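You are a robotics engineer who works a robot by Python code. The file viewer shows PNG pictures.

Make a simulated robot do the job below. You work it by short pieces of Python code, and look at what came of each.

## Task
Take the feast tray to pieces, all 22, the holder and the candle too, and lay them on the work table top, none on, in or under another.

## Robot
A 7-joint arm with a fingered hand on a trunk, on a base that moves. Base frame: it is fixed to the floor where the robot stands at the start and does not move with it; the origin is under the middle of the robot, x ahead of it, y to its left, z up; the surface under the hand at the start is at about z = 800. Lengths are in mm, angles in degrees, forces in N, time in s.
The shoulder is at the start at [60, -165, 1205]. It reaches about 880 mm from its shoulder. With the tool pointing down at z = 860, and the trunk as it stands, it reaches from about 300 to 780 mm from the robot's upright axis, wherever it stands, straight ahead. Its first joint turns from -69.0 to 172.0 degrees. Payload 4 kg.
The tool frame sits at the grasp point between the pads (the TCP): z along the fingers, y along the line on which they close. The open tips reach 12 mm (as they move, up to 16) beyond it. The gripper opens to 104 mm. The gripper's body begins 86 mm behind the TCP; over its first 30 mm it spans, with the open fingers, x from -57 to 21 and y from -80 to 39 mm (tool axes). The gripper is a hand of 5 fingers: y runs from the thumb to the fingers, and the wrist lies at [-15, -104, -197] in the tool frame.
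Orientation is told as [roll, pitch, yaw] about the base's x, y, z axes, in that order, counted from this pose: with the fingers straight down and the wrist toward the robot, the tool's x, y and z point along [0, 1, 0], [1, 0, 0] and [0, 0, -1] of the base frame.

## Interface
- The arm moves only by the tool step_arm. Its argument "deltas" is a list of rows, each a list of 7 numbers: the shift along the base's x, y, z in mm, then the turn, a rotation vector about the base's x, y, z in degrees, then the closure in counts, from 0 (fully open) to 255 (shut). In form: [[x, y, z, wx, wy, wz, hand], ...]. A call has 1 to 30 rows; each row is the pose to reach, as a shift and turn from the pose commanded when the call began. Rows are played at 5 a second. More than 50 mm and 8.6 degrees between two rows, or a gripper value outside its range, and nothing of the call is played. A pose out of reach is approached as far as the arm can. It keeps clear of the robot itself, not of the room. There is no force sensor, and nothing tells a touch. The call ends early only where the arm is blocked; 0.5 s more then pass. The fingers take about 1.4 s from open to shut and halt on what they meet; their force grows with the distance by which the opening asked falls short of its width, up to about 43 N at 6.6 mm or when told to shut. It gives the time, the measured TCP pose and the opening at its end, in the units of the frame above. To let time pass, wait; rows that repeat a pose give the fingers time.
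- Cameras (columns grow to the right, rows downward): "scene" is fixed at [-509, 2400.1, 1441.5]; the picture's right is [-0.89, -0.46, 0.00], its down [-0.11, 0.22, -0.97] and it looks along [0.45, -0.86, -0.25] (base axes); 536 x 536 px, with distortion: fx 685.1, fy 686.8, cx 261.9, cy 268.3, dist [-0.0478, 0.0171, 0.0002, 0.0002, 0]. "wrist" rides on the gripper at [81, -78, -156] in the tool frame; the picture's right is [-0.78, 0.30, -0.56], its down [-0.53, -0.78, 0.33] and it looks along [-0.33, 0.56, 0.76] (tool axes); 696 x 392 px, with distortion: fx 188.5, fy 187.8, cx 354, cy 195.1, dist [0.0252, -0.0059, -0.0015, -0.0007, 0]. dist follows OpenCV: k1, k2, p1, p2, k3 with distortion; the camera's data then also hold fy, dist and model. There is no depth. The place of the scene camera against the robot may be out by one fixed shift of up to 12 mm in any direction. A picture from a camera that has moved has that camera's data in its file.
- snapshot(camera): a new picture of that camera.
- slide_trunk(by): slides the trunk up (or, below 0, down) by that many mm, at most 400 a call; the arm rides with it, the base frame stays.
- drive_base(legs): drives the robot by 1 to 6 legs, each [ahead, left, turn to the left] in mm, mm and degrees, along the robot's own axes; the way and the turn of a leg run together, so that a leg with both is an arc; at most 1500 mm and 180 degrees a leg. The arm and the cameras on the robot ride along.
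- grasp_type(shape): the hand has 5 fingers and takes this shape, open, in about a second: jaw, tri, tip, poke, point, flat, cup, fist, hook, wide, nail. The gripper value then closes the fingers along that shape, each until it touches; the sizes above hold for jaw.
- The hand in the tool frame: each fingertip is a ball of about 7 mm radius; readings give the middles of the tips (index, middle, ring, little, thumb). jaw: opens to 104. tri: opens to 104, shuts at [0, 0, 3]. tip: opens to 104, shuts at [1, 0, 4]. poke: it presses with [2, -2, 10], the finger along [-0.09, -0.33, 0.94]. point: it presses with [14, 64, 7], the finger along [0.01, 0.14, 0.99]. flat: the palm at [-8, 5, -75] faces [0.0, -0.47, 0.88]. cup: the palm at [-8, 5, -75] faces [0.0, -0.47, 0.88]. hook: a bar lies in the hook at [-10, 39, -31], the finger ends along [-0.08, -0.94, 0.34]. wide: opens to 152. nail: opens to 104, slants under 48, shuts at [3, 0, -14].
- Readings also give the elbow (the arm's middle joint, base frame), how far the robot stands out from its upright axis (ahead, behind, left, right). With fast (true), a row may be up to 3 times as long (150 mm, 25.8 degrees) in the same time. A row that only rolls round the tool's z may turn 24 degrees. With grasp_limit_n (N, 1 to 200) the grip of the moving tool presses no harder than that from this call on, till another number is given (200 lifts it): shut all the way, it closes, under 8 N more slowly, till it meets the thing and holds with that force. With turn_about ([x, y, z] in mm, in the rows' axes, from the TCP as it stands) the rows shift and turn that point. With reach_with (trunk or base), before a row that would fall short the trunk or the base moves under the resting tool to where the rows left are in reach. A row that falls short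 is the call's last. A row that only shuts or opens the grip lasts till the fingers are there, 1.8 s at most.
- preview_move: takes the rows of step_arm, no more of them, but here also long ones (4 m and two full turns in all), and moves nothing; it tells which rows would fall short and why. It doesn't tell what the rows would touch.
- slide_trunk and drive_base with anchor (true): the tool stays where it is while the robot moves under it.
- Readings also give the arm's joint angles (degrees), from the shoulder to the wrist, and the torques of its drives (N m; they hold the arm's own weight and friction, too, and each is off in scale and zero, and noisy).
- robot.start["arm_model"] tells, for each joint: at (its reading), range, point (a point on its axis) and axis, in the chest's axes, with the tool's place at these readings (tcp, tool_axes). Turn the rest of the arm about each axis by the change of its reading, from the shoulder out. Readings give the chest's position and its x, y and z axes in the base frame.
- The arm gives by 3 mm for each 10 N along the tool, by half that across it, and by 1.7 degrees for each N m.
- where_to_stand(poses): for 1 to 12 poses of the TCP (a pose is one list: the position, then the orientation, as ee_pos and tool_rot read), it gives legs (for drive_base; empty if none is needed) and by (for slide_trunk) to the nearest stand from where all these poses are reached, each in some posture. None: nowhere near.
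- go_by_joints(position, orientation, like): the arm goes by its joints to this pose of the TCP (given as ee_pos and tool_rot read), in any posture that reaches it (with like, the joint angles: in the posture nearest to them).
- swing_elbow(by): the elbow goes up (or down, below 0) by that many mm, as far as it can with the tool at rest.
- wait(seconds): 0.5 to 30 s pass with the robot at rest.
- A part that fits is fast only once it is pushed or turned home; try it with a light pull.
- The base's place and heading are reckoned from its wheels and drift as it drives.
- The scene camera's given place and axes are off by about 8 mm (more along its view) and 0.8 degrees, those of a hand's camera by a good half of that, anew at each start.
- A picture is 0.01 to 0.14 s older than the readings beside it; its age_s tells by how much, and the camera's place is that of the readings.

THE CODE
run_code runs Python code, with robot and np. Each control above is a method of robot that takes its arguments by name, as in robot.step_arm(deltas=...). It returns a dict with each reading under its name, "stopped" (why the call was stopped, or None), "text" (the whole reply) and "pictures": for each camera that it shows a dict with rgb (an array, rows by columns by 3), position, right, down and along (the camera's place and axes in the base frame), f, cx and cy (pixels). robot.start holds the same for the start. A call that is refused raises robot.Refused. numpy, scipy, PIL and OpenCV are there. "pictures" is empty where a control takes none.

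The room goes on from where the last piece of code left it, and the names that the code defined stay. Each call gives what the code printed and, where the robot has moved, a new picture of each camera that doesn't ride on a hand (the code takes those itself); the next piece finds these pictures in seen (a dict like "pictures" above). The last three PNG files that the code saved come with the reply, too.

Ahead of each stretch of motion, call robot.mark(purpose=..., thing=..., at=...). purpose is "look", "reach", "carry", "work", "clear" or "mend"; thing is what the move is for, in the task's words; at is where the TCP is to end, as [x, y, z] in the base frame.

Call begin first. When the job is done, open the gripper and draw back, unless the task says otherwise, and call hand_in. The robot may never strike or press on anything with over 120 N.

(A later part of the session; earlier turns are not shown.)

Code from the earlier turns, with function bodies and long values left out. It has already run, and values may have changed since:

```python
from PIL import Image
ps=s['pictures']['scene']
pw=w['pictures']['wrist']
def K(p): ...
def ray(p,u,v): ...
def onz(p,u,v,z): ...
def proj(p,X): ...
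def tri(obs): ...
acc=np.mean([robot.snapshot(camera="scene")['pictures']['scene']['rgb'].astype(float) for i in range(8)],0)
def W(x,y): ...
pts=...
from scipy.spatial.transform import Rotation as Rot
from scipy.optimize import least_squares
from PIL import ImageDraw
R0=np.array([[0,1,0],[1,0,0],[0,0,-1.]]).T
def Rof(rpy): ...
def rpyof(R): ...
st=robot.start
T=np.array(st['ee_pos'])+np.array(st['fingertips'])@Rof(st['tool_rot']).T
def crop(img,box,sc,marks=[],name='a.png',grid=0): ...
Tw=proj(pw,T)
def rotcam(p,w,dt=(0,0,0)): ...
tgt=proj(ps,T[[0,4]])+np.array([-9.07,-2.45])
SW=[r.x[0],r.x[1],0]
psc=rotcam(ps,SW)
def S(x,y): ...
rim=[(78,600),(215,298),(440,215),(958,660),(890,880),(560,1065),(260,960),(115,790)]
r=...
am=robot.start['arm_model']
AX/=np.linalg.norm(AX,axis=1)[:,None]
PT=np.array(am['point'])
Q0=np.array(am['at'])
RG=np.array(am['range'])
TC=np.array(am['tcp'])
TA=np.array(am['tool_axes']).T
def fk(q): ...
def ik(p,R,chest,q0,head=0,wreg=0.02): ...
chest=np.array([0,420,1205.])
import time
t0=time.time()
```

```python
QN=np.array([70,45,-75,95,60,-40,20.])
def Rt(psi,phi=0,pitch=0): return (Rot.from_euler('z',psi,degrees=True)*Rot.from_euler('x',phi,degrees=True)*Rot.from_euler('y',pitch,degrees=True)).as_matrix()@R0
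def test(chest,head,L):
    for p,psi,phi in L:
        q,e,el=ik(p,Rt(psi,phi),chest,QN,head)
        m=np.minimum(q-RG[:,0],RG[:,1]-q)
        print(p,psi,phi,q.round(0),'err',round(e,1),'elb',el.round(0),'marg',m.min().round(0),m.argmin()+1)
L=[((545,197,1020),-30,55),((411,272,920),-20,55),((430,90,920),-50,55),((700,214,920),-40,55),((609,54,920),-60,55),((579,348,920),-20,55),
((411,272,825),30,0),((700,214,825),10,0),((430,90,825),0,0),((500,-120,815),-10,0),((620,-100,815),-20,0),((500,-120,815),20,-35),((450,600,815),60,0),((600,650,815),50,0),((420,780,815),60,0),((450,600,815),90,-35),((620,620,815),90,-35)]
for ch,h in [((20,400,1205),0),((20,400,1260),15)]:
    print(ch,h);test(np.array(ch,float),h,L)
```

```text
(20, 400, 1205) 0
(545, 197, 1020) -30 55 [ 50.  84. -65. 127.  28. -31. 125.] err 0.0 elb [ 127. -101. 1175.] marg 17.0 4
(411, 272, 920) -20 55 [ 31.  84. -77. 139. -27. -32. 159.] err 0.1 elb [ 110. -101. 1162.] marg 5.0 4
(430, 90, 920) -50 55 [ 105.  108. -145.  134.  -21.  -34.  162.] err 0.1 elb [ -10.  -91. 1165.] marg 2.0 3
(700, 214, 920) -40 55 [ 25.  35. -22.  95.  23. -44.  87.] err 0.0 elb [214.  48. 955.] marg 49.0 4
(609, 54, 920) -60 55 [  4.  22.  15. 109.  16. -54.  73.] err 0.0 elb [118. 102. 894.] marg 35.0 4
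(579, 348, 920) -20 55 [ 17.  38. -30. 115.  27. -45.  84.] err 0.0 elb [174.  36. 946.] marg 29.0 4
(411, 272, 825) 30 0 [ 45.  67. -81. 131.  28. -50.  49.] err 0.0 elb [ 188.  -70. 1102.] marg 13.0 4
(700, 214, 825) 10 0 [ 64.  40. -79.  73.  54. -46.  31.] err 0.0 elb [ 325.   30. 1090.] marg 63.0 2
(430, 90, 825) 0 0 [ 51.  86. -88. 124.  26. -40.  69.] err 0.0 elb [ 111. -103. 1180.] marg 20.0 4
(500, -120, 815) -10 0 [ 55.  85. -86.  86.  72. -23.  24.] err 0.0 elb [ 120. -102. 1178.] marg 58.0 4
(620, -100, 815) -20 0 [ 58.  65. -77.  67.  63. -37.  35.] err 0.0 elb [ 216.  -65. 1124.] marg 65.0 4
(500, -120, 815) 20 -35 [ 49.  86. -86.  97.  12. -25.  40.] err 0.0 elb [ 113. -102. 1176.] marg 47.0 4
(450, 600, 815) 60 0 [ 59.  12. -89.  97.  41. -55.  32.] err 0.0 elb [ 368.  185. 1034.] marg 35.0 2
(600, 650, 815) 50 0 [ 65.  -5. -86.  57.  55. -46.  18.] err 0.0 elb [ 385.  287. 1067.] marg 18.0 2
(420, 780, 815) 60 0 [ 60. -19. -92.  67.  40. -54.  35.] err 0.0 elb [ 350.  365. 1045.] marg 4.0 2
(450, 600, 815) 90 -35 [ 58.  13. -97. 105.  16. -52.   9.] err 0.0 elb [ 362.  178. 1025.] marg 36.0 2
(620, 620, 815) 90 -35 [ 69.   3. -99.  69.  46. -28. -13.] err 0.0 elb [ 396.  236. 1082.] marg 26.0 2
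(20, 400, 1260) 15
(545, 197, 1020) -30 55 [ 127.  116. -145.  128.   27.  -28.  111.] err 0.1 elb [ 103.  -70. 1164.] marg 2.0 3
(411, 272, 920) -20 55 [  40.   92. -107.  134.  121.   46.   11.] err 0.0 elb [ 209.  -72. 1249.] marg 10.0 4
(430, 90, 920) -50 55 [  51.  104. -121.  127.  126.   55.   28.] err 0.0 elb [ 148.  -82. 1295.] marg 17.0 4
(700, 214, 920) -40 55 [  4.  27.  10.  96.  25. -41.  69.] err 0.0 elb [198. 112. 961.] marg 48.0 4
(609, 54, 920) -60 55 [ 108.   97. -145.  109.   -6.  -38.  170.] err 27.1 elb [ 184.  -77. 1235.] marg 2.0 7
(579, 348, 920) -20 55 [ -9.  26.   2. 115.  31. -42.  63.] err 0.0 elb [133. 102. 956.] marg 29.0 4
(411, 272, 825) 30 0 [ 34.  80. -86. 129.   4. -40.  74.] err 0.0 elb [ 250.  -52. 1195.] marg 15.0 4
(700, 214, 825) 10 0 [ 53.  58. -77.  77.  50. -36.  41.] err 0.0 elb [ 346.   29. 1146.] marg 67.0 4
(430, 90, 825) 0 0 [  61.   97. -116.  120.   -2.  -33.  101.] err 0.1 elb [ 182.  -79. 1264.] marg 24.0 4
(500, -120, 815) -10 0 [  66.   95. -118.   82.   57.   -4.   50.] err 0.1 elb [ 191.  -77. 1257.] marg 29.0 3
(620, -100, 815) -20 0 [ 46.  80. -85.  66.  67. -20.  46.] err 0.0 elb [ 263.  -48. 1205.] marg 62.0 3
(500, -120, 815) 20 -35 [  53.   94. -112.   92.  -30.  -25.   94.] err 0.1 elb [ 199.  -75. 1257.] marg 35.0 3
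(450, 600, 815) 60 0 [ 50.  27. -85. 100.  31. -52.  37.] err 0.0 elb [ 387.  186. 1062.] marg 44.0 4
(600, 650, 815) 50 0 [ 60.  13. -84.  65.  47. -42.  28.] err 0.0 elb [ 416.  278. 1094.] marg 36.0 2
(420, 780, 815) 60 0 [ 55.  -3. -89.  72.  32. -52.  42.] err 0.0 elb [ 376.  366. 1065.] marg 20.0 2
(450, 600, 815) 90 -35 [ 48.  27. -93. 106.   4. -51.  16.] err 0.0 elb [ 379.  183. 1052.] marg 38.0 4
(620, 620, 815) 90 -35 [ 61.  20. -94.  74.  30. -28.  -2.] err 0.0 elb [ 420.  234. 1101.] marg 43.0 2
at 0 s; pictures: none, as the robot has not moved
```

```python
views=[pw]
def snap(name=None,sc=2):
    p=robot.snapshot(camera='wrist')['pictures']['wrist'];views.append(p)
    if name: Image.fromarray(p['rgb']).resize((696*sc,392*sc),Image.BICUBIC).save(name)
    return p
def show(r):
    print(r['t'],'pos',r['ee_pos'],'rot',r['tool_rot'],'w',r['width'],'stop',r['stopped'],'\n q',r['joint angles'],'tq',r['joint torques'],'\n elbow',r['elbow'],'chest',r['chest position'],'base',r['robot x, y, heading'])
robot.mark(purpose='reach',thing='red candle',at=[545,110,1110])
r=robot.drive_base(legs=[[-25,435,10]]);show(r);print(r['text'])
p=snap('b.png')
```

```text
3.4 pos [208.3, 700.7, 1286.6] rot [-0.1, 0.1, 10.1] w 103.7 stop None 
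 q [153.5, -1.4, -94.0, 96.2, -63.4, 82.6, -84.7] tq [8.14, 7.4, 3.47, -6.62, -0.8, 0.1, 0.02] 
 elbow [176.3, 341.1, 1509.1] chest [-75.7, 446.7, 1209.5] base [-64.1, 433.3, 10.1]
t: 3.4
ee_pos: [208.3, 700.7, 1286.6]
tool_rot: [-0.1, 0.1, 10.1]
width: 103.7
shape: jaw
fingertips: [[6.1, 58.1, 2.9], [-11.0, 58.8, 4.6], [-27.3, 59.3, 0.1], [-43.2, 57.3, -19.6], [0.7, -58.4, 2.4]]
joint angles: [153.5, -1.4, -94.0, 96.2, -63.4, 82.6, -84.7]
joint torques: [8.14, 7.4, 3.47, -6.62, -0.8, 0.1, 0.02]
elbow: [176.3, 341.1, 1509.1]
trunk travel left (down, up): [-700.0, 210.0]
robot x, y, heading: [-64.1, 433.3, 10.1]
stands out: [389.0, 242.0, 243.0, 240.0]
chest position: [-75.7, 446.7, 1209.5]
chest axes: [[0.9842, 0.177, 0.0094], [-0.1769, 0.9842, -0.0106], [-0.0111, 0.0087, 0.9999]]
at 3 s; pictures: scene, b.png
```

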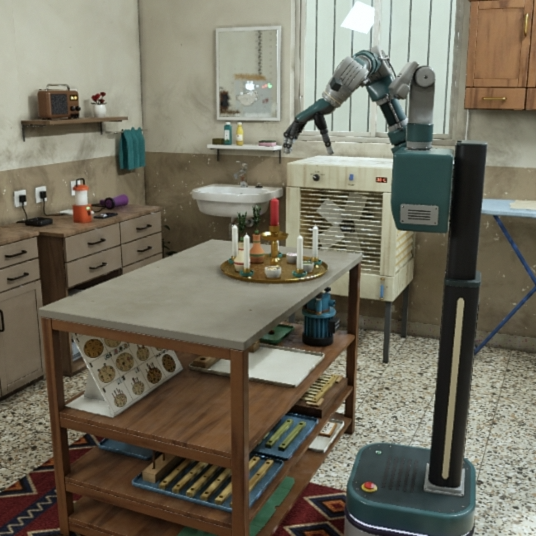

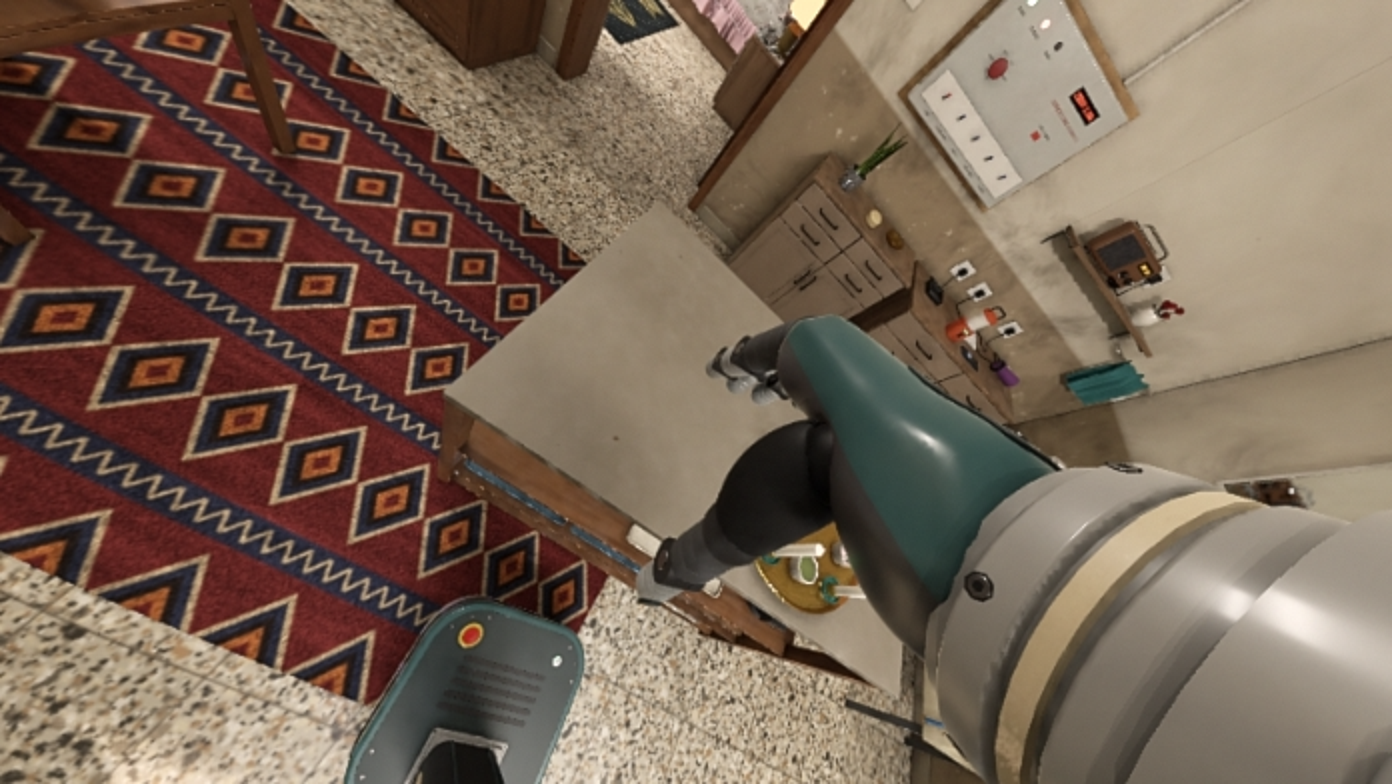

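```python
L=[((545,197,1020),0,45),((411,272,915),10,45),((430,90,915),-10,45),((700,214,915),-20,45),((609,54,915),-30,45),((579,348,915),0,45),((650,136,940),-30,45),
((411,272,825),30,0),((700,214,825),10,0),((430,90,825),0,0),((500,-120,815),-10,0),((620,-100,815),-20,0),((450,600,815),60,0),((600,650,815),50,0),((420,780,815),60,0),((450,780,815),90,-45),((620,620,815),90,-45),((680,500,815),90,-45)]
for ch,h in [((-70,445,1208),10),((0,455,1208),10)]:
    print(ch,h);test(np.array(ch,float),h,L)
print(onz(views[1],222.5,195,800),onz(views[1],328,101,800),onz(views[1],448,345,800))
print(onz(pw,231,266,0),onz(pw,162,372,0),onz(views[1],303,288,0))
```

```text
(-70, 445, 1208) 10
(545, 197, 1020) 0 45 [ 60.  83. -67.  90. 123. -37.  12.] err 0.0 elb [ 131.  -27. 1185.] marg 41.0 5
(411, 272, 915) 10 45 [ 57.  90. -87. 112. 141. -17. -13.] err 0.1 elb [  93.  -39. 1197.] marg 23.0 5
(430, 90, 915) -10 45 [ 112.  106. -134.   97.  137.  -28.  -11.] err 0.0 elb [   4.  -45. 1164.] marg 13.0 3
(700, 214, 915) -20 45 [ 54.  55. -58.  61.  91. -28.  36.] err 0.0 elb [ 238.   60. 1094.] marg 59.0 4
(609, 54, 915) -30 45 [ 43.  78. -61.  72. 115. -18.  25.] err 0.0 elb [ 141.  -19. 1149.] marg 49.0 5
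(579, 348, 915) 0 45 [ 54.  62. -68.  90.  89. -24.  41.] err 0.0 elb [ 210.   30. 1111.] marg 54.0 4
(650, 136, 940) -30 45 [ 48.  70. -57.  77.  77. -25.  60.] err 0.1 elb [ 174.    2. 1127.] marg 67.0 4
(411, 272, 825) 30 0 [ 51.  78. -83. 118.  42. -35.  41.] err 0.0 elb [ 143.  -19. 1155.] marg 26.0 4
(700, 214, 825) 10 0 [ 64.  41. -72.  46.  73. -40.   5.] err 0.0 elb [ 293.  128. 1098.] marg 44.0 4
(430, 90, 825) 0 0 [ 56.  91. -91. 108.  41. -29.  59.] err 0.0 elb [  86.  -41. 1201.] marg 36.0 4
(500, -120, 815) -10 0 [ 45.  81. -75.  60. 107. -25. -10.] err 0.0 elb [ 126.  -26. 1163.] marg 57.0 5
(620, -100, 815) -20 0 [ 57.  55. -60.  25.  83. -37.  -5.] err 0.1 elb [ 243.   62. 1102.] marg 23.0 4
(450, 600, 815) 60 0 [ 62.  28. -86.  92.  53. -47.  21.] err 0.0 elb [ 312.  202. 1066.] marg 51.0 2
(600, 650, 815) 50 0 [ 67.   6. -79.  46.  68. -43.  -0.] err 0.0 elb [ 328.  333. 1077.] marg 29.0 2
(420, 780, 815) 60 0 [ 64.  -1. -88.  69.  48. -49.  28.] err 0.0 elb [ 312.  372. 1059.] marg 22.0 2
(450, 780, 815) 90 -45 [ 61.  -0. -96.  76.  10. -45.  13.] err 0.0 elb [ 305.  365. 1042.] marg 23.0 2
(620, 620, 815) 90 -45 [ 69.  17. -98.  65.  35. -18. -11.] err 0.0 elb [ 332.  264. 1085.] marg 40.0 2
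(680, 500, 815) 90 -45 [ 60.  27. -78.  58.  82. -20. -75.] err 0.1 elb [ 309.  207. 1057.] marg 50.0 2
(0, 455, 1208) 10
(545, 197, 1020) 0 45 [ 74.  95. -85. 103. 129. -32.   9.] err 0.0 elb [ 137.  -34. 1212.] marg 35.0 5
(411, 272, 915) 10 45 [  93.  102. -125.  122.  131.  -18.  -11.] err 0.1 elb [  90.  -37. 1194.] marg 22.0 3
(430, 90, 915) -10 45 [ 113.  121. -129.  104.  125.  -36.   -7.] err 0.0 elb [  -6.  -16. 1133.] marg 18.0 3
(700, 214, 915) -20 45 [ 54.  69. -69.  81.  86. -19.  52.] err 0.0 elb [ 256.   18. 1131.] marg 63.0 4
(609, 54, 915) -30 45 [ 58.  90. -87.  86. 142.  -9.   5.] err 0.1 elb [ 163.  -29. 1198.] marg 22.0 5
(579, 348, 915) 0 45 [ 52.  73. -74. 105.  76. -18.  57.] err 0.0 elb [ 237.    5. 1140.] marg 39.0 4
(650, 136, 940) -30 45 [ 55.  84. -76.  92.  68. -15.  79.] err 0.0 elb [ 194.  -19. 1180.] marg 52.0 4
(411, 272, 825) 30 0 [ 49.  87. -90. 129.  27. -33.  54.] err 0.0 elb [ 175.  -25. 1182.] marg 15.0 4
(700, 214, 825) 10 0 [ 61.  56. -77.  71.  64. -39.  24.] err 0.0 elb [ 314.   68. 1112.] marg 69.0 4
(430, 90, 825) 0 0 [  67.  101. -108.  117.   30.  -27.   66.] err 0.0 elb [ 100.  -37. 1221.] marg 27.0 4
(500, -120, 815) -10 0 [ 57.  92. -97.  72. 116. -16. -14.] err 0.1 elb [ 150.  -32. 1202.] marg 48.0 5
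(620, -100, 815) -20 0 [ 51.  73. -75.  53.  85. -30.  14.] err 0.0 elb [ 234.    4. 1140.] marg 51.0 4
(450, 600, 815) 60 0 [ 57.  32. -86. 106.  41. -52.  32.] err 0.0 elb [ 364.  187. 1048.] marg 38.0 4
(600, 650, 815) 50 0 [ 65.  16. -84.  71.  55. -46.  22.] err 0.0 elb [ 397.  282. 1070.] marg 39.0 2
(420, 780, 815) 60 0 [ 60.   2. -88.  84.  38. -57.  39.] err 0.0 elb [ 375.  362. 1037.] marg 25.0 2
(450, 780, 815) 90 -45 [ 58.   1. -99.  88.   4. -56.  18.] err 0.0 elb [ 368.  365. 1027.] marg 24.0 2
(620, 620, 815) 90 -45 [ 61.  25. -91.  84.  20. -30.  -2.] err 0.0 elb [ 382.  228. 1056.] marg 48.0 2
(680, 500, 815) 90 -45 [  69.   37. -100.   80.   36.  -13.  -13.] err 0.0 elb [ 378.  163. 1103.] marg 47.0 3
[292.26445933 912.09616757 800.        ] [956.66481634 954.45767318 800.        ] [ 366.93801169 -177.65618111  800.        ]
[321.75066519 250.1598777    0.        ] [-168.55699678  238.88587336    0.        ] [334.88108403 275.49314582   0.        ]
at 3 s; pictures: none, as the robot has not moved
```

```python
CH=np.array([-75.7,446.7,1209.5]);HD=10.1
Rg=Rt(-10,45);G=np.array([545,197,1022.]);P=G-Rg[:,2]*130
q1,e,el=ik(P,Rg,CH,QN,HD);print(P,rpyof(Rg),q1.round(),e,el)
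q0=np.array(r['joint angles']);H=Rot.from_euler('z',HD,degrees=True).as_matrix()
for s in np.linspace(0,1,11):
    a,b,c=fk(q0+(q1-q0)*s);print(round(s,1),(H@a+CH).round(),(H@c[5]+CH).round(),(H@c[3]+CH).round())
```

```text
[ 529.03758548  106.47264876 1113.92388155] [ 45.   0. -10.] [ 76.  92. -71.  88. 121. -47.  21.] 0.013397686399518875 [  81.23302429  -38.46470577 1213.51890993]
0.0 [ 208.  700. 1285.] [ 109.  665. 1483.] [ 156.  349. 1513.]
0.1 [ 168.  724. 1315.] [ 174.  620. 1513.] [ 203.  302. 1490.]
0.2 [ 169.  734. 1397.] [ 245.  566. 1525.] [ 242.  253. 1456.]
0.3 [ 234.  712. 1493.] [ 314.  504. 1518.] [ 268.  205. 1414.]
0.4 [ 353.  649. 1556.] [ 377.  435. 1493.] [ 280.  157. 1367.]
0.5 [ 492.  550. 1553.] [ 427.  360. 1455.] [ 276.  112. 1320.]
0.6 [ 606.  432. 1483.] [ 460.  281. 1407.] [ 257.   70. 1277.]
0.7 [ 664.  317. 1370.] [ 473.  201. 1355.] [ 225.   32. 1242.]
0.8 [ 659.  220. 1251.] [ 467.  121. 1307.] [1.830e+02 1.000e+00 1.218e+03]
0.9 [ 606.  151. 1160.] [ 441.   46. 1268.] [ 133.  -23. 1209.]
1.0 [ 529.  106. 1114.] [ 400.  -23. 1243.] [  81.  -38. 1214.]
at 3 s; pictures: none, as the robot has not moved
```

```python
robot.mark(purpose='reach',thing='red candle',at=P.round().tolist())
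r=robot.grasp_type(shape='tri')
r=robot.go_by_joints(position=P.tolist(),orientation=[45,0,-10],like=q1.round(1).tolist());show(r);print(r['fingertips'],r['chest axes'])
p=snap('b.png')
```

```text
10.4 pos [529.1, 106.0, 1114.1] rot [44.8, -0.2, -10.1] w 102.1 stop None 
 q [73.4, 92.2, -69.4, 89.0, 120.9, -45.9, 21.6] tq [7.29, 5.05, 8.61, -0.62, 0.41, 0.87, -0.03] 
 elbow [95.7, -47.1, 1209.1] chest [-76.3, 443.6, 1208.4] base [-64.3, 433.6, 10.1]
[[7.6, 57.9, 3.1], [-9.3, 58.7, 4.0], [-24.8, -7.0, -54.9], [-35.5, -7.8, -62.6], [-0.3, -60.2, 1.9]] [[0.9842, 0.1768, 0.0098], [-0.1768, 0.9842, -0.0068], [-0.0109, 0.005, 0.9999]]
at 10 s; pictures: scene, b.png
```

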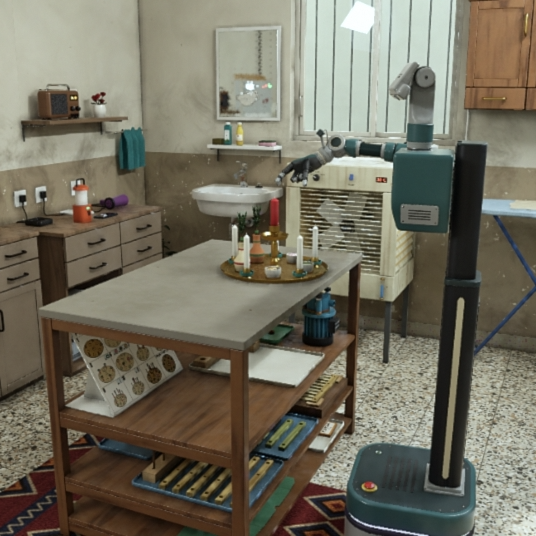

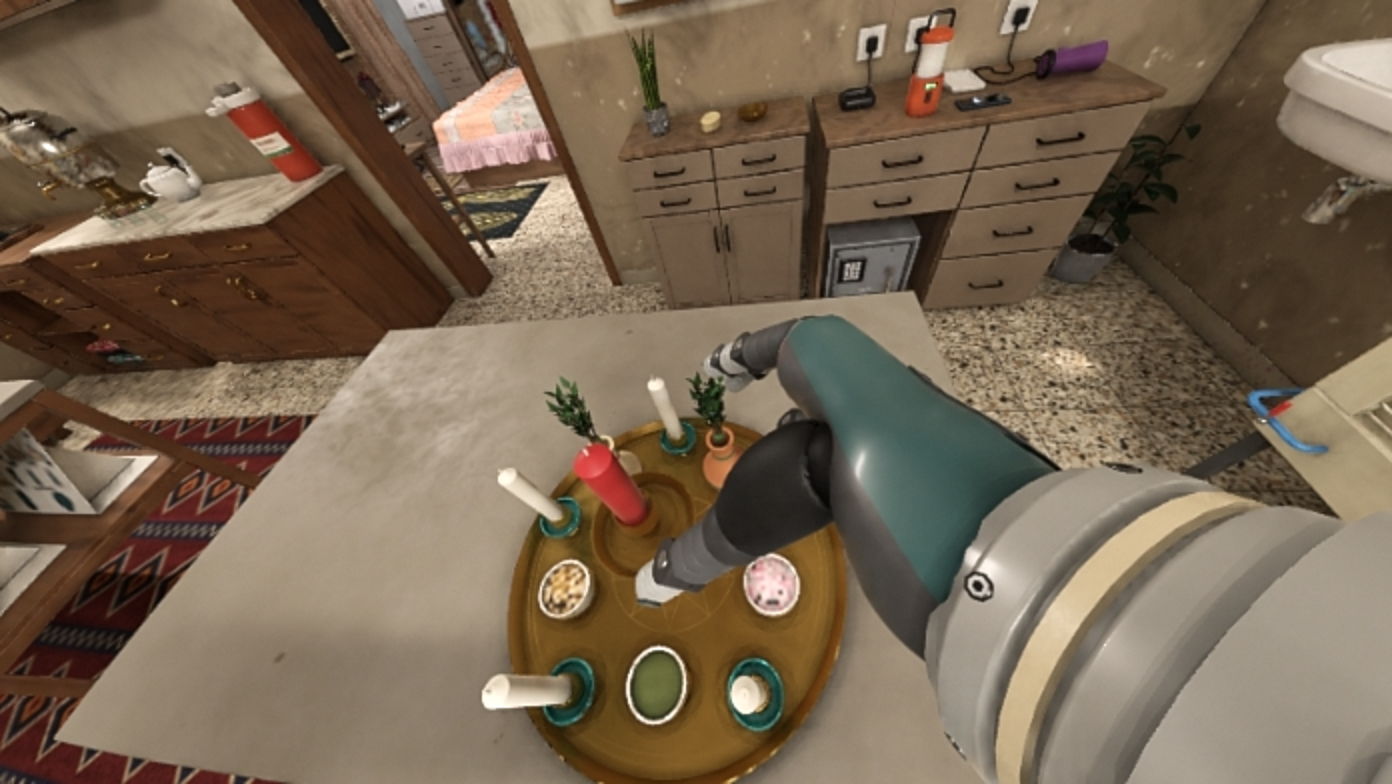

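```python
def gcrop(p,box,sc,name,marks=[],step=10):
    im=crop(p['rgb'],box,sc,marks,None);d=ImageDraw.Draw(im)
    for u in range((box[0]//step+1)*step,box[2],step):
        x=(u-box[0]+.5)*sc;d.line([x,0,x,8],fill=(255,255,0));d.text((x+2,8),str(u),fill=(255,255,0))
    for v in range((box[1]//step+1)*step,box[3],step):
        y=(v-box[1]+.5)*sc;d.line([0,y,8,y],fill=(255,255,0));d.text((10,y-5),str(v),fill=(255,255,0))
    im.save(name)
est=dict(red=(545,197,1063),A=(578,348,955),B=(411,272,955),C=(430,90,955),D=(609,54,955),E=(700,214,955),As=(580,348,822),Bs=(411,272,822),Cs=(430,90,822),Es=(700,214,822),nuts=(497,305,842),green=(425,183,842),pink=(523,79,842),v1=(638,277,912),v2=(650,136,912))
v2=views[2]
gcrop(v2,(235,180,435,392),6,'a.png',proj(v2,list(est.values())))
```

```text
at 10 s; pictures: a.png
```

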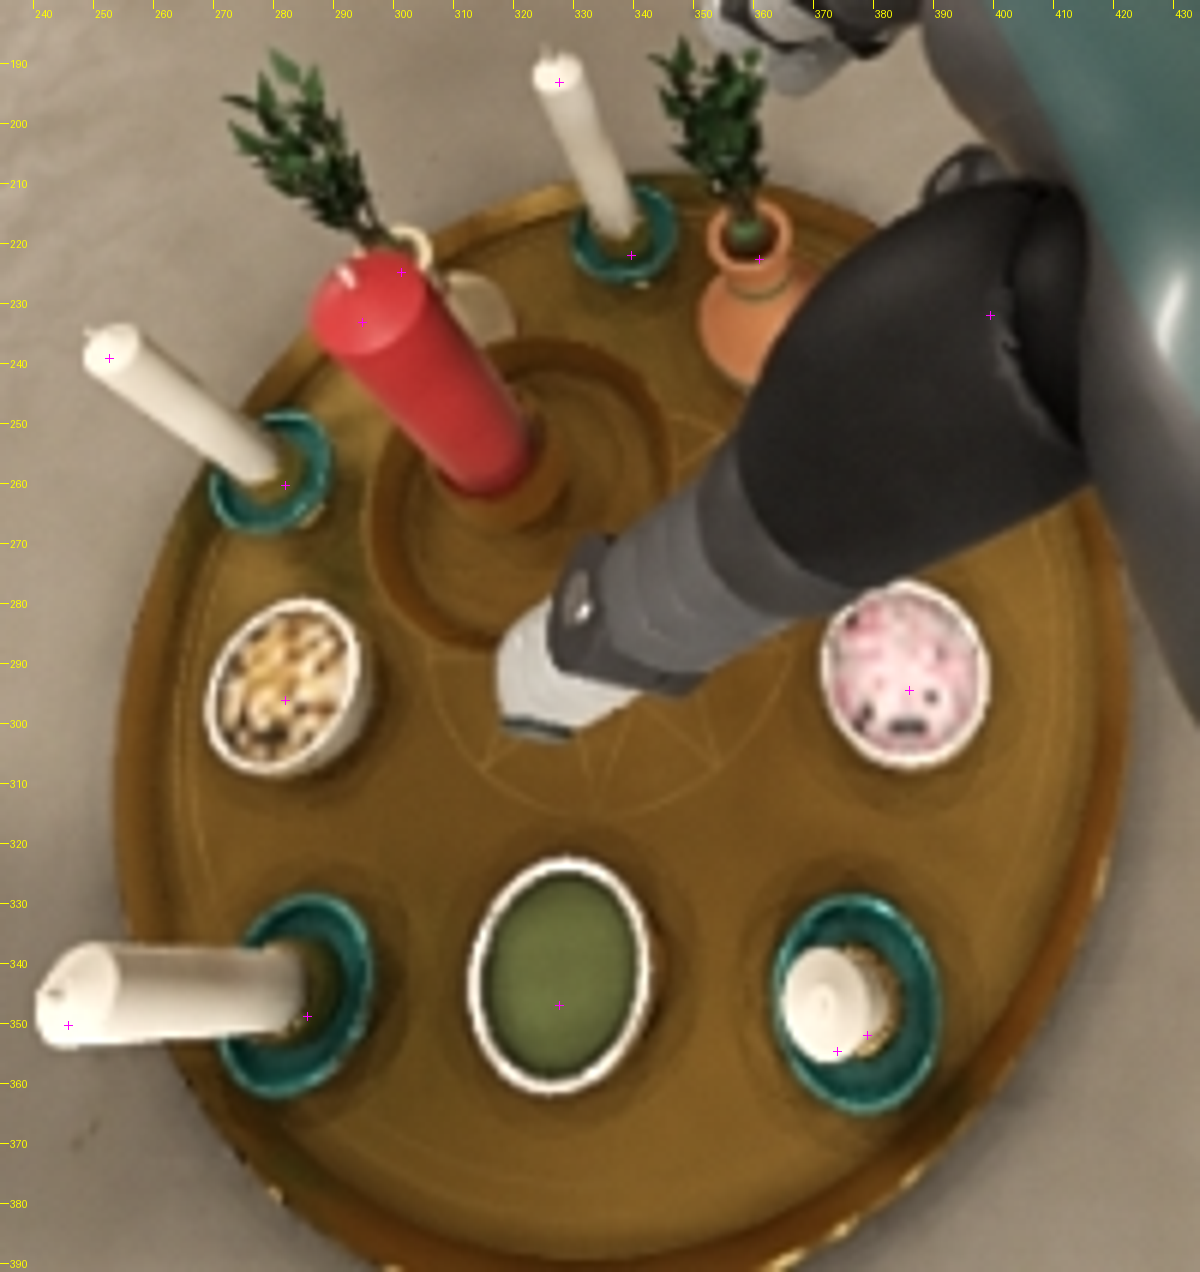

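```python
from scipy.spatial.transform import Slerp
CMD=dict(p=P.copy(),R=Rof([45,0,-10]),c=0)
def cl(w): return float(np.clip(255*(1-w/104.),0,255))
def plan(wps,wmax=8.0,sm=0.6):
    # wps: (pos,R or None,closure or None,mm per row)
    Ps=[CMD['p']];Rs=[CMD['R']];Cs=[CMD['c']];ts=[0]
    for p,R,c,v in wps:
        p=Ps[-1] if p is None else np.array(p,float);R=Rs[-1] if R is None else R;c=Cs[-1] if c is None else c
        a=np.degrees(Rot.from_matrix(R@Rs[-1].T).magnitude())
        ts.append(ts[-1]+max(np.linalg.norm(p-Ps[-1])/v,a/wmax,abs(c-Cs[-1])/40,0.3));Ps.append(p);Rs.append(R);Cs.append(c)
    Ps=np.array(Ps);sl=Slerp(ts,Rot.from_matrix(np.array(Rs)));Tt=ts[-1]
    n=int(np.ceil(Tt+2*sm));out=[]
    for k in range(1,n+1):
        t=-sm+(Tt+2*sm)*k/n;tt=np.clip(t+np.linspace(-sm,sm,9),0,Tt)
        out.append((np.array([np.interp(tt,ts,Ps[:,i]).mean() for i in range(3)]),sl(tt).mean().as_matrix(),float(np.interp(tt,ts,Cs).mean())))
    return out
def rows_of(seq): return [[*map(float,(p-CMD['p']).round(2)),*map(float,np.degrees(Rot.from_matrix(R@CMD['R'].T).as_rotvec()).round(3)),int(round(c))] for p,R,c in seq]
LAST={}
def play(seq,quiet=False,**kw):
    global r
    nch=int(np.ceil(len(seq)/30));sz=int(np.ceil(len(seq)/nch))
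    for i in range(0,len(seq),sz):
        s=seq[i:i+sz];r=robot.step_arm(deltas=rows_of(s),**kw)
        CMD.update(p=s[-1][0].copy(),R=s[-1][1],c=s[-1][2])
        e=np.array(r['ee_pos'])-CMD['p'];ea=np.degrees(Rot.from_matrix(Rof(r['tool_rot'])@CMD['R'].T).as_rotvec())
        if r['stopped'] or np.linalg.norm(e)>12:
            print(r['text']);raise RuntimeError('stopped/short')
    if not quiet: print('t',r['t'],'pos',r['ee_pos'],'err',e.round(1),ea.round(1),'w',r['width'],'q',np.round(r['joint angles']).astype(int),'tq',r['joint torques'],'elb',np.round(r['elbow']).astype(int))
    return r
def move(wps,check=True,wmax=8.0,sm=0.6,**kw):
    seq=plan(wps,wmax,sm)
    return play(seq,**kw)
def grip(c,lim=None,n=1):
    kw={} if lim is None else dict(grasp_limit_n=lim)
    return play([(CMD['p'],CMD['R'],c)]*n,**kw)
def prev(wps):
    seq=plan(wps);st=int(np.ceil(len(seq)/30));s=seq[::-1][::st][::-1]
    x=robot.preview_move(deltas=rows_of(s));print(len(seq),x['text']);return x
print(onz(v2,295.5,229.8,1060),onz(v2,315,257,965))
G=np.array([549,199,1022.])
robot.mark(purpose='reach',thing='red candle',at=G.tolist())
move([(G-Rg[:,2]*45,Rg,cl(75),35)])
p=snap('b.png');print(r['fingertips'])
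```

```text
[ 551.60396797  199.65797244 1060.        ] [547.60586394 201.13013574 965.        ]
t 11.7 pos [543.0, 168.4, 1054.2] err [-0.5  0.7  0.4] [-0.2 -0.2 -0.1] w 76.5 q [ 68  88 -73  96 113 -33  30] tq [9.35, 6.07, 8.96, -0.42, 0.12, 0.85, 0.03] elb [ 116  -42 1198]
[[9.2, 42.3, 5.4], [-9.2, 40.8, 3.5], [-25.2, -7.1, -55.4], [-35.5, -7.8, -62.6], [-0.3, -40.4, 4.2]]
at 12 s; pictures: scene, b.png
```

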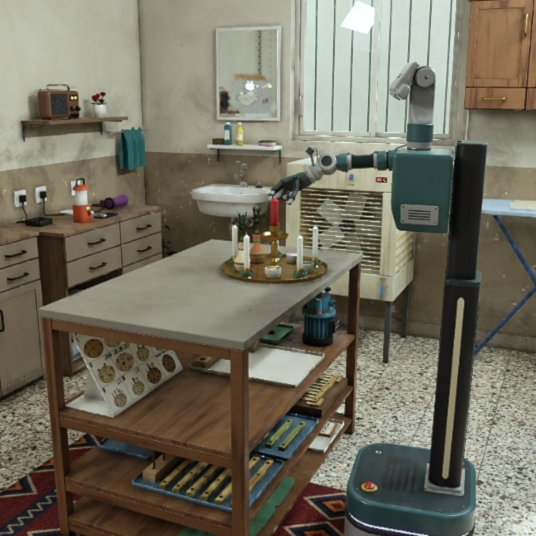

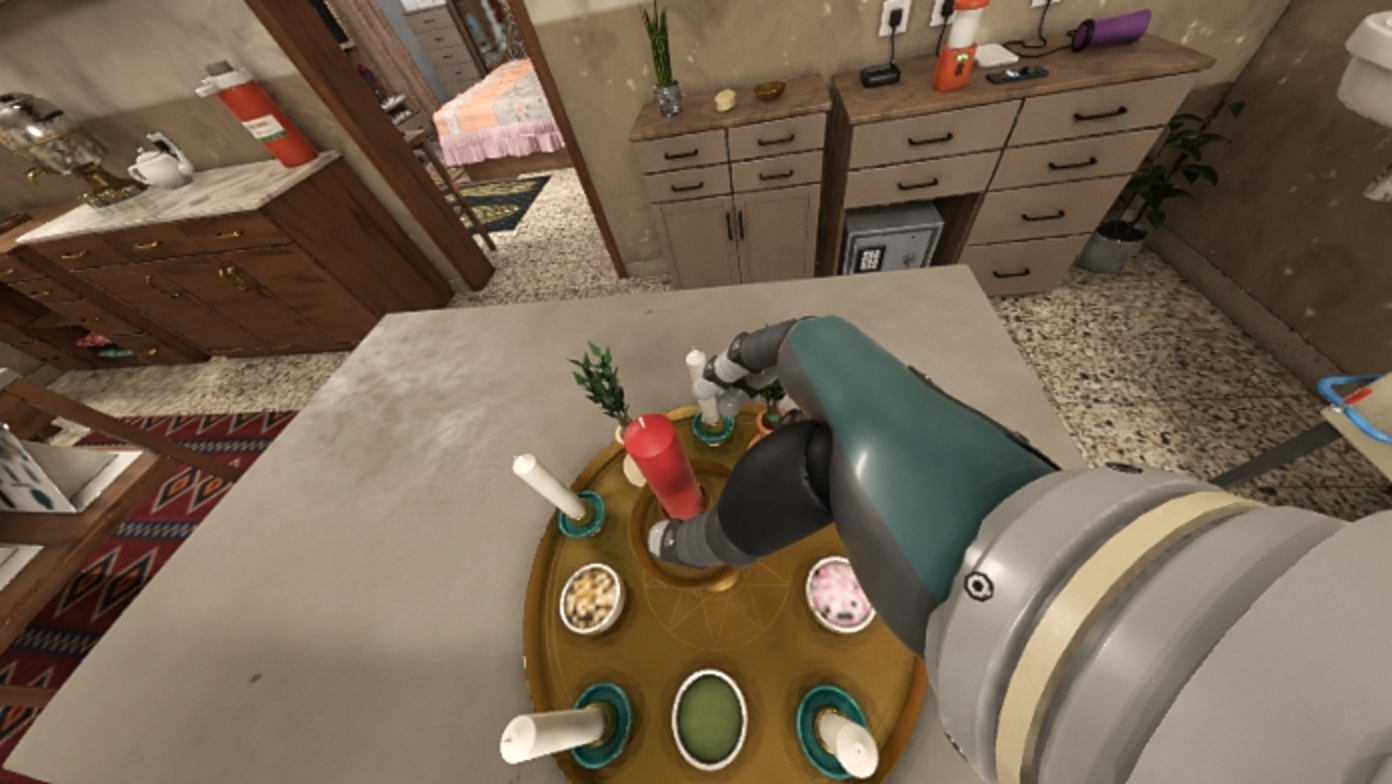

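```python
v3=views[3]
gcrop(v3,(245,165,445,392),6,'a.png',proj(v3,np.array(r['ee_pos'])+np.array(r['fingertips'])@Rof(r['tool_rot']).T))
```

```text
at 12 s; pictures: a.png
```

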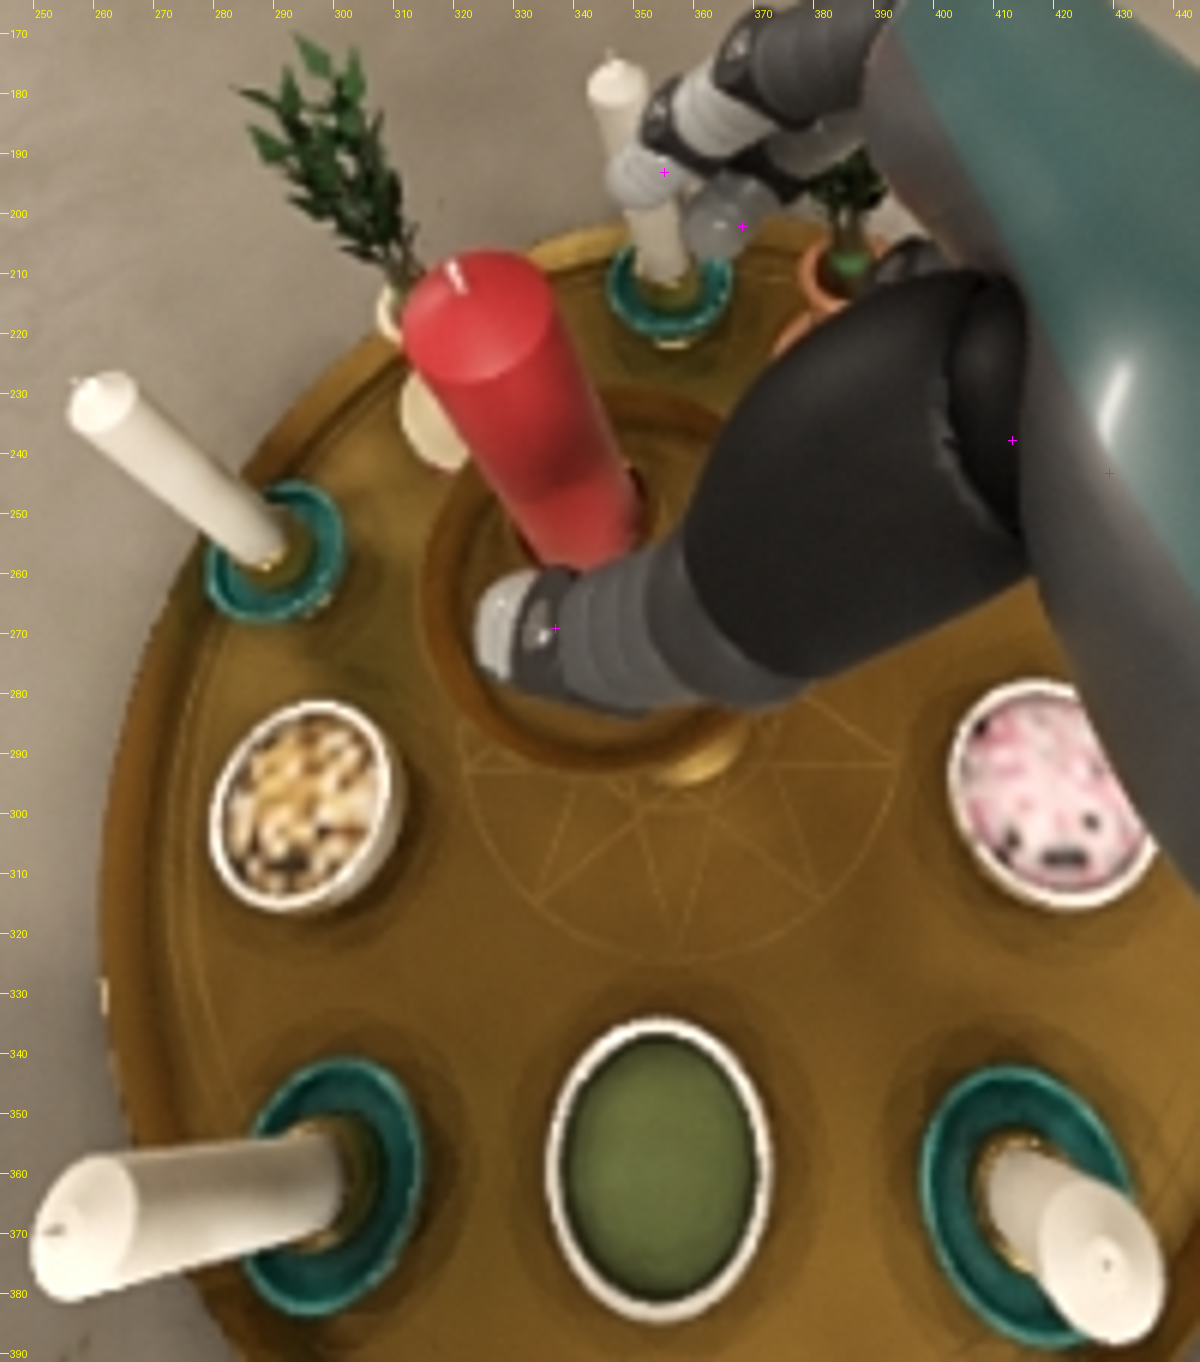

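```python
def A2(x,y): return (views[2],235+(x+.5)/6-.5,180+(y+.5)/6-.5)
def A3(x,y): return (views[3],245+(x+.5)/6-.5,165+(y+.5)/6-.5)
M={'red wick':(A2(353,287),A3(463,292)),'red top':(A2(368,302),A3(479,316)),
'A':(A2(110,348),A3(102,402)),'B':(A2(78,995),A3(84,1228)),'C':(A2(827,1005),A3(1102,1262)),'E':(A2(558,73),A3(617,82)),
'As':(A2(270,472),A3(275,551)),'Bs':(A2(294,995),A3(330,1186)),'Cs':(A2(857,1003),A3(1027,1205)),'Es':(A2(624,235),A3(670,290)),
'nuts':(A2(283,686),A3(302,806)),'green':(A2(560,975),A3(659,1168)),'pink':(A2(905,675),A3(1055,794)),'v2':(A2(749,234),A3(848,272)),
'star':(A2(487,768),A3(540,903)),'corner':((v2,387/2,331/2),(v3,385/2,314/2)),'corner2':((v2,914/2,292/2),(v3,966/2,264/2)),'spot':((v2,280/2,657/2),(v3,256/2,678/2))}
for k,v in M.items(): print(k,*[np.round(a,1) for a in tri(v)])
```

```text
red wick [ 550.9  198.8 1068.8] [0.2 0.2]
red top [ 550.9  198.3 1061.4] [0.1 0.1]
A [577.6 341.5 964.4] [0.1 0.1]
B [415.4 283.5 936.6] [0.4 0.4]
C [437.8  93.4 943.4] [0.6 0.6]
E [709.8 218.7 949.5] [0.7 0.7]
As [581.2 347.9 837.8] [0.9 0.9]
Bs [416.2 277.9 823. ] [0.7 0.7]
Cs [437.6  93.6 815.4] [0.6 0.6]
Es [712.4 220.6 818.4] [0.6 0.6]
nuts [502.7 310.4 836.9] [0.5 0.5]
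green [432.5 187.1 831.1] [0.6 0.6]
pink [530.1  80.6 832.3] [0.8 0.8]
v2 [664.  142.1 906.8] [0.3 0.3]
star [489.1 239.9 792.7] [0.4 0.4]
corner [957.5 920.7 818.1] [0.6 0.6]
corner2 [1057.7 -163.6  792.8] [2.1 2.1]
spot [399.8 677.  788.2] [0.2 0.2]
at 12 s; pictures: none, as the robot has not moved
```

```python
G=np.array([550.5,197.5,1018.])-Rg[:,2]*3
robot.mark(purpose='reach',thing='red candle',at=G.round().tolist())
move([(G,Rg,cl(55),25)])
r=grip(255,15);print(r['fingertips'])
p=snap();gcrop(p,(245,150,445,350),5,'a.png')
robot.mark(purpose='work',thing='red candle',at=(G+[0,0,10]).round().tolist())
move([(G+[0,0,10],Rg,255,5)]);print(r['fingertips'])
p=snap();gcrop(p,(245,150,445,350),5,'b.png')
def scn(box=(215,170,335,290),sc=8,name='c.png',n=4):
    a=np.mean([robot.snapshot(camera="scene")['pictures']['scene']['rgb'].astype(float) for i in range(n)],0)
    crop(a,box,sc,[],name);return a
scn();
```

```text
t 13.0 pos [550.2, 195.9, 1020.5] err [0.1 0.5 0.4] [-0.2 -0.2 -0.1] w 48.7 q [ 65  85 -74  97 107 -28  35] tq [9.34, 6.25, 8.78, -0.47, 0.07, 0.89, -0.02] elb [ 132  -41 1187]
t 15.9 pos [550.5, 195.9, 1020.0] err [ 0.4  0.5 -0.1] [-0.2 -0.3 -0.1] w 23.8 q [ 65  85 -74  97 107 -28  34] tq [8.33, 7.11, 8.08, -1.56, -0.02, 0.74, -0.09] elb [ 132  -41 1187]
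[[9.0, 19.4, 4.2], [-10.3, 21.0, 3.2], [-24.9, -6.3, -63.9], [-36.6, -6.1, -68.8], [0.8, -16.1, 1.7]]
t 17.8 pos [549.8, 195.5, 1030.9] err [-0.3  0.1  0.8] [-0.2 -0.2 -0.1] w 23.6 q [ 66  85 -74  97 106 -29  36] tq [10.2, 5.77, 9.36, -0.4, 0.17, 1.03, 0.02] elb [ 130  -42 1189]
[[9.0, 19.4, 4.2], [-8.9, 21.8, 4.3], [-25.4, -4.0, -65.9], [-37.3, -5.8, -70.5], [0.0, -15.2, 2.2]]
at 18 s; pictures: scene, a.png, b.png, c.png
```

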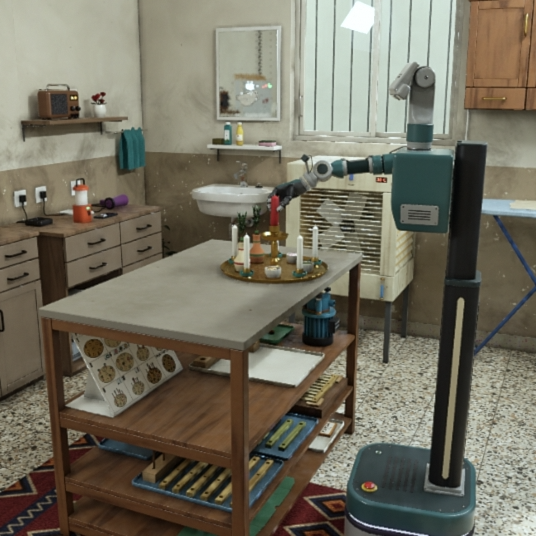

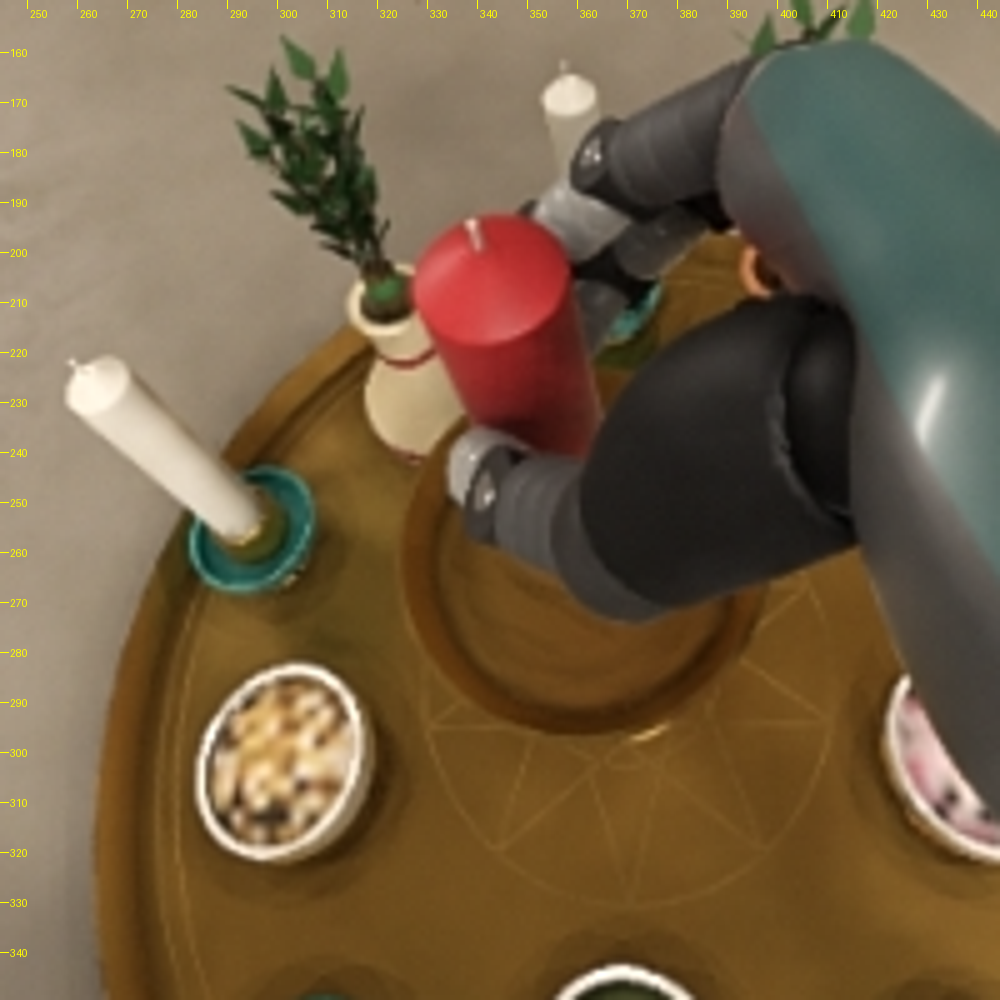

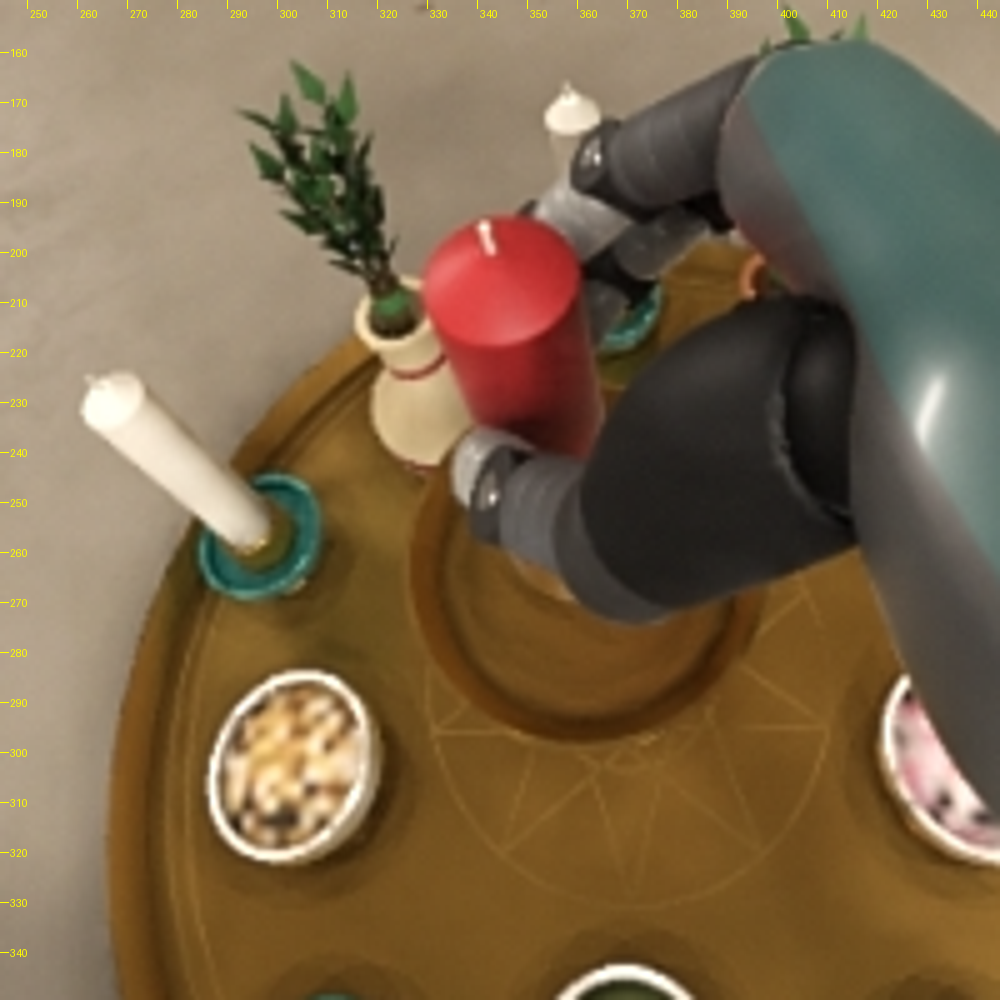

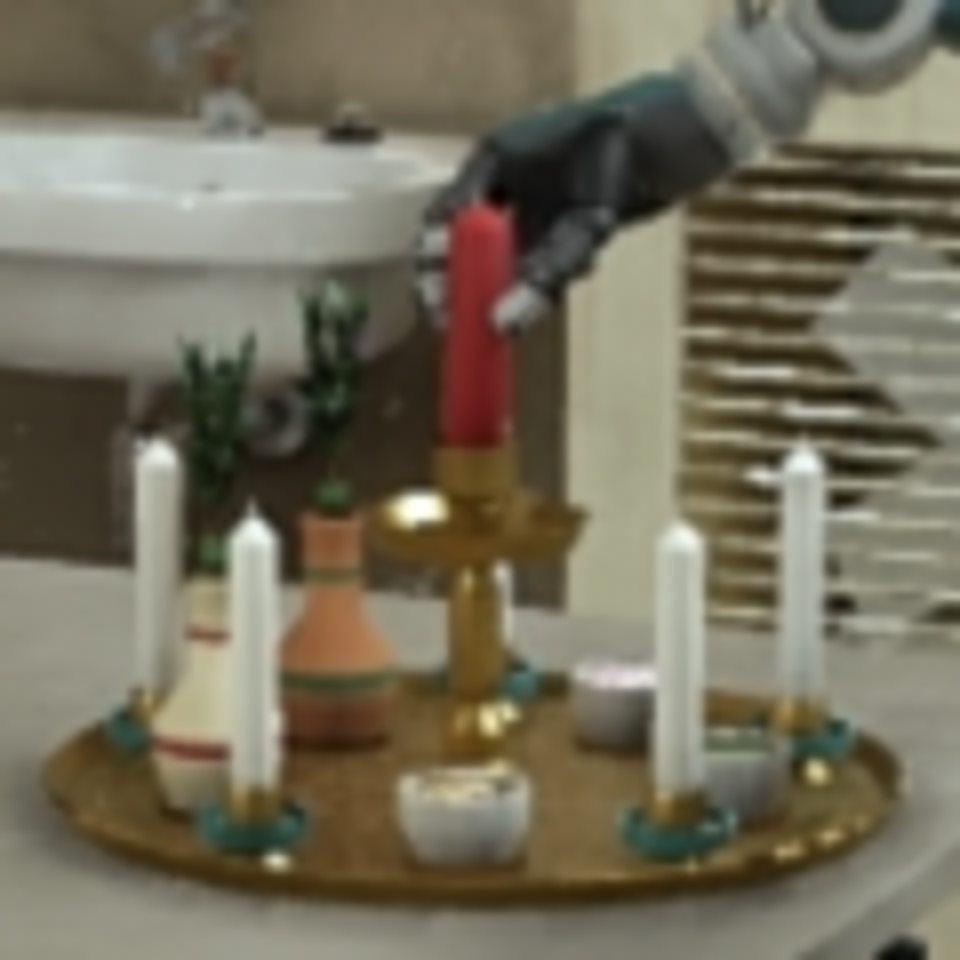

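```python
Rp=Rt(80,-45)
PL=np.array([520,735,860.])
wps=[(G+[0,0,60],Rg,255,25),([490,400,1040],Rt(25,15),255,45),(PL+[0,-10,30],Rp,255,45),(PL,Rp,255,25)]
x=prev(wps)
print({k:v for k,v in x.items() if k not in('text','pictures')})
```

```text
21 every row is in reach
fingertips at the last pose, as now bent (base frame): [[520.0, 754.0, 851.0], [533.0, 755.0, 864.0], [491.0, 736.0, 924.0], [496.0, 733.0, 936.0], [519.0, 719.0, 859.0]]
{'stopped': None, 'every row is in reach': '', 'fingertips at the last pose, as now bent (base frame)': [[520.0, 754.0, 851.0], [533.0, 755.0, 864.0], [491.0, 736.0, 924.0], [496.0, 733.0, 936.0], [519.0, 719.0, 859.0]]}
at 18 s; pictures: scene
```

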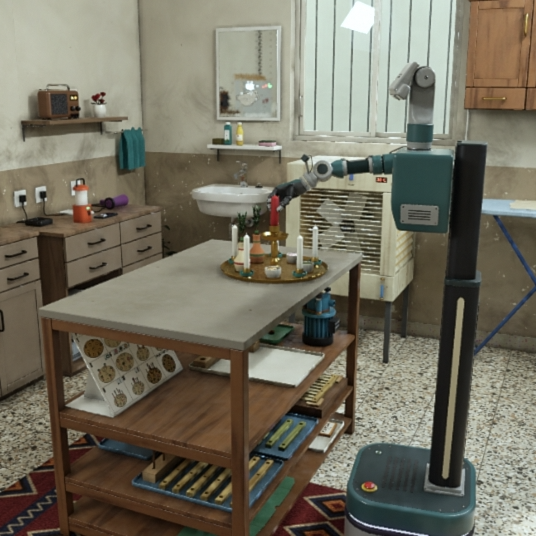

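```python
Rp=Rt(85,-45)
PL=np.array([540,755,850.])
robot.mark(purpose='carry',thing='red candle',at=[540,755,815])
move([(G+[0,0,62],Rg,255,25),([490,400,1045],Rt(25,15),255,45),(PL+[-5,-20,45],Rp,255,45),(PL,Rp,255,25)]);print(r['fingertips'],r['chest axes'])
p=snap('a.png');scn((80,200,340,330),5);
```

```text
t 23.2 pos [538.9, 755.8, 850.1] err [-1.1  0.8  0.1] [ 0.1 -0.3 -0. ] w 23.7 q [  71    1 -101   67   21  -38   15] tq [19.5, -2.44, 7.52, 0.61, -0.58, 0.25, 0.05] elb [ 339  355 1094]
[[7.6, 18.3, 3.6], [-9.2, 21.6, 3.8], [-25.4, -4.0, -65.9], [-37.3, -5.8, -70.5], [0.0, -15.2, 2.2]] [[0.9842, 0.1769, 0.0079], [-0.1768, 0.9842, -0.0107], [-0.0097, 0.0091, 0.9999]]
at 23 s; pictures: scene, a.png, c.png
```

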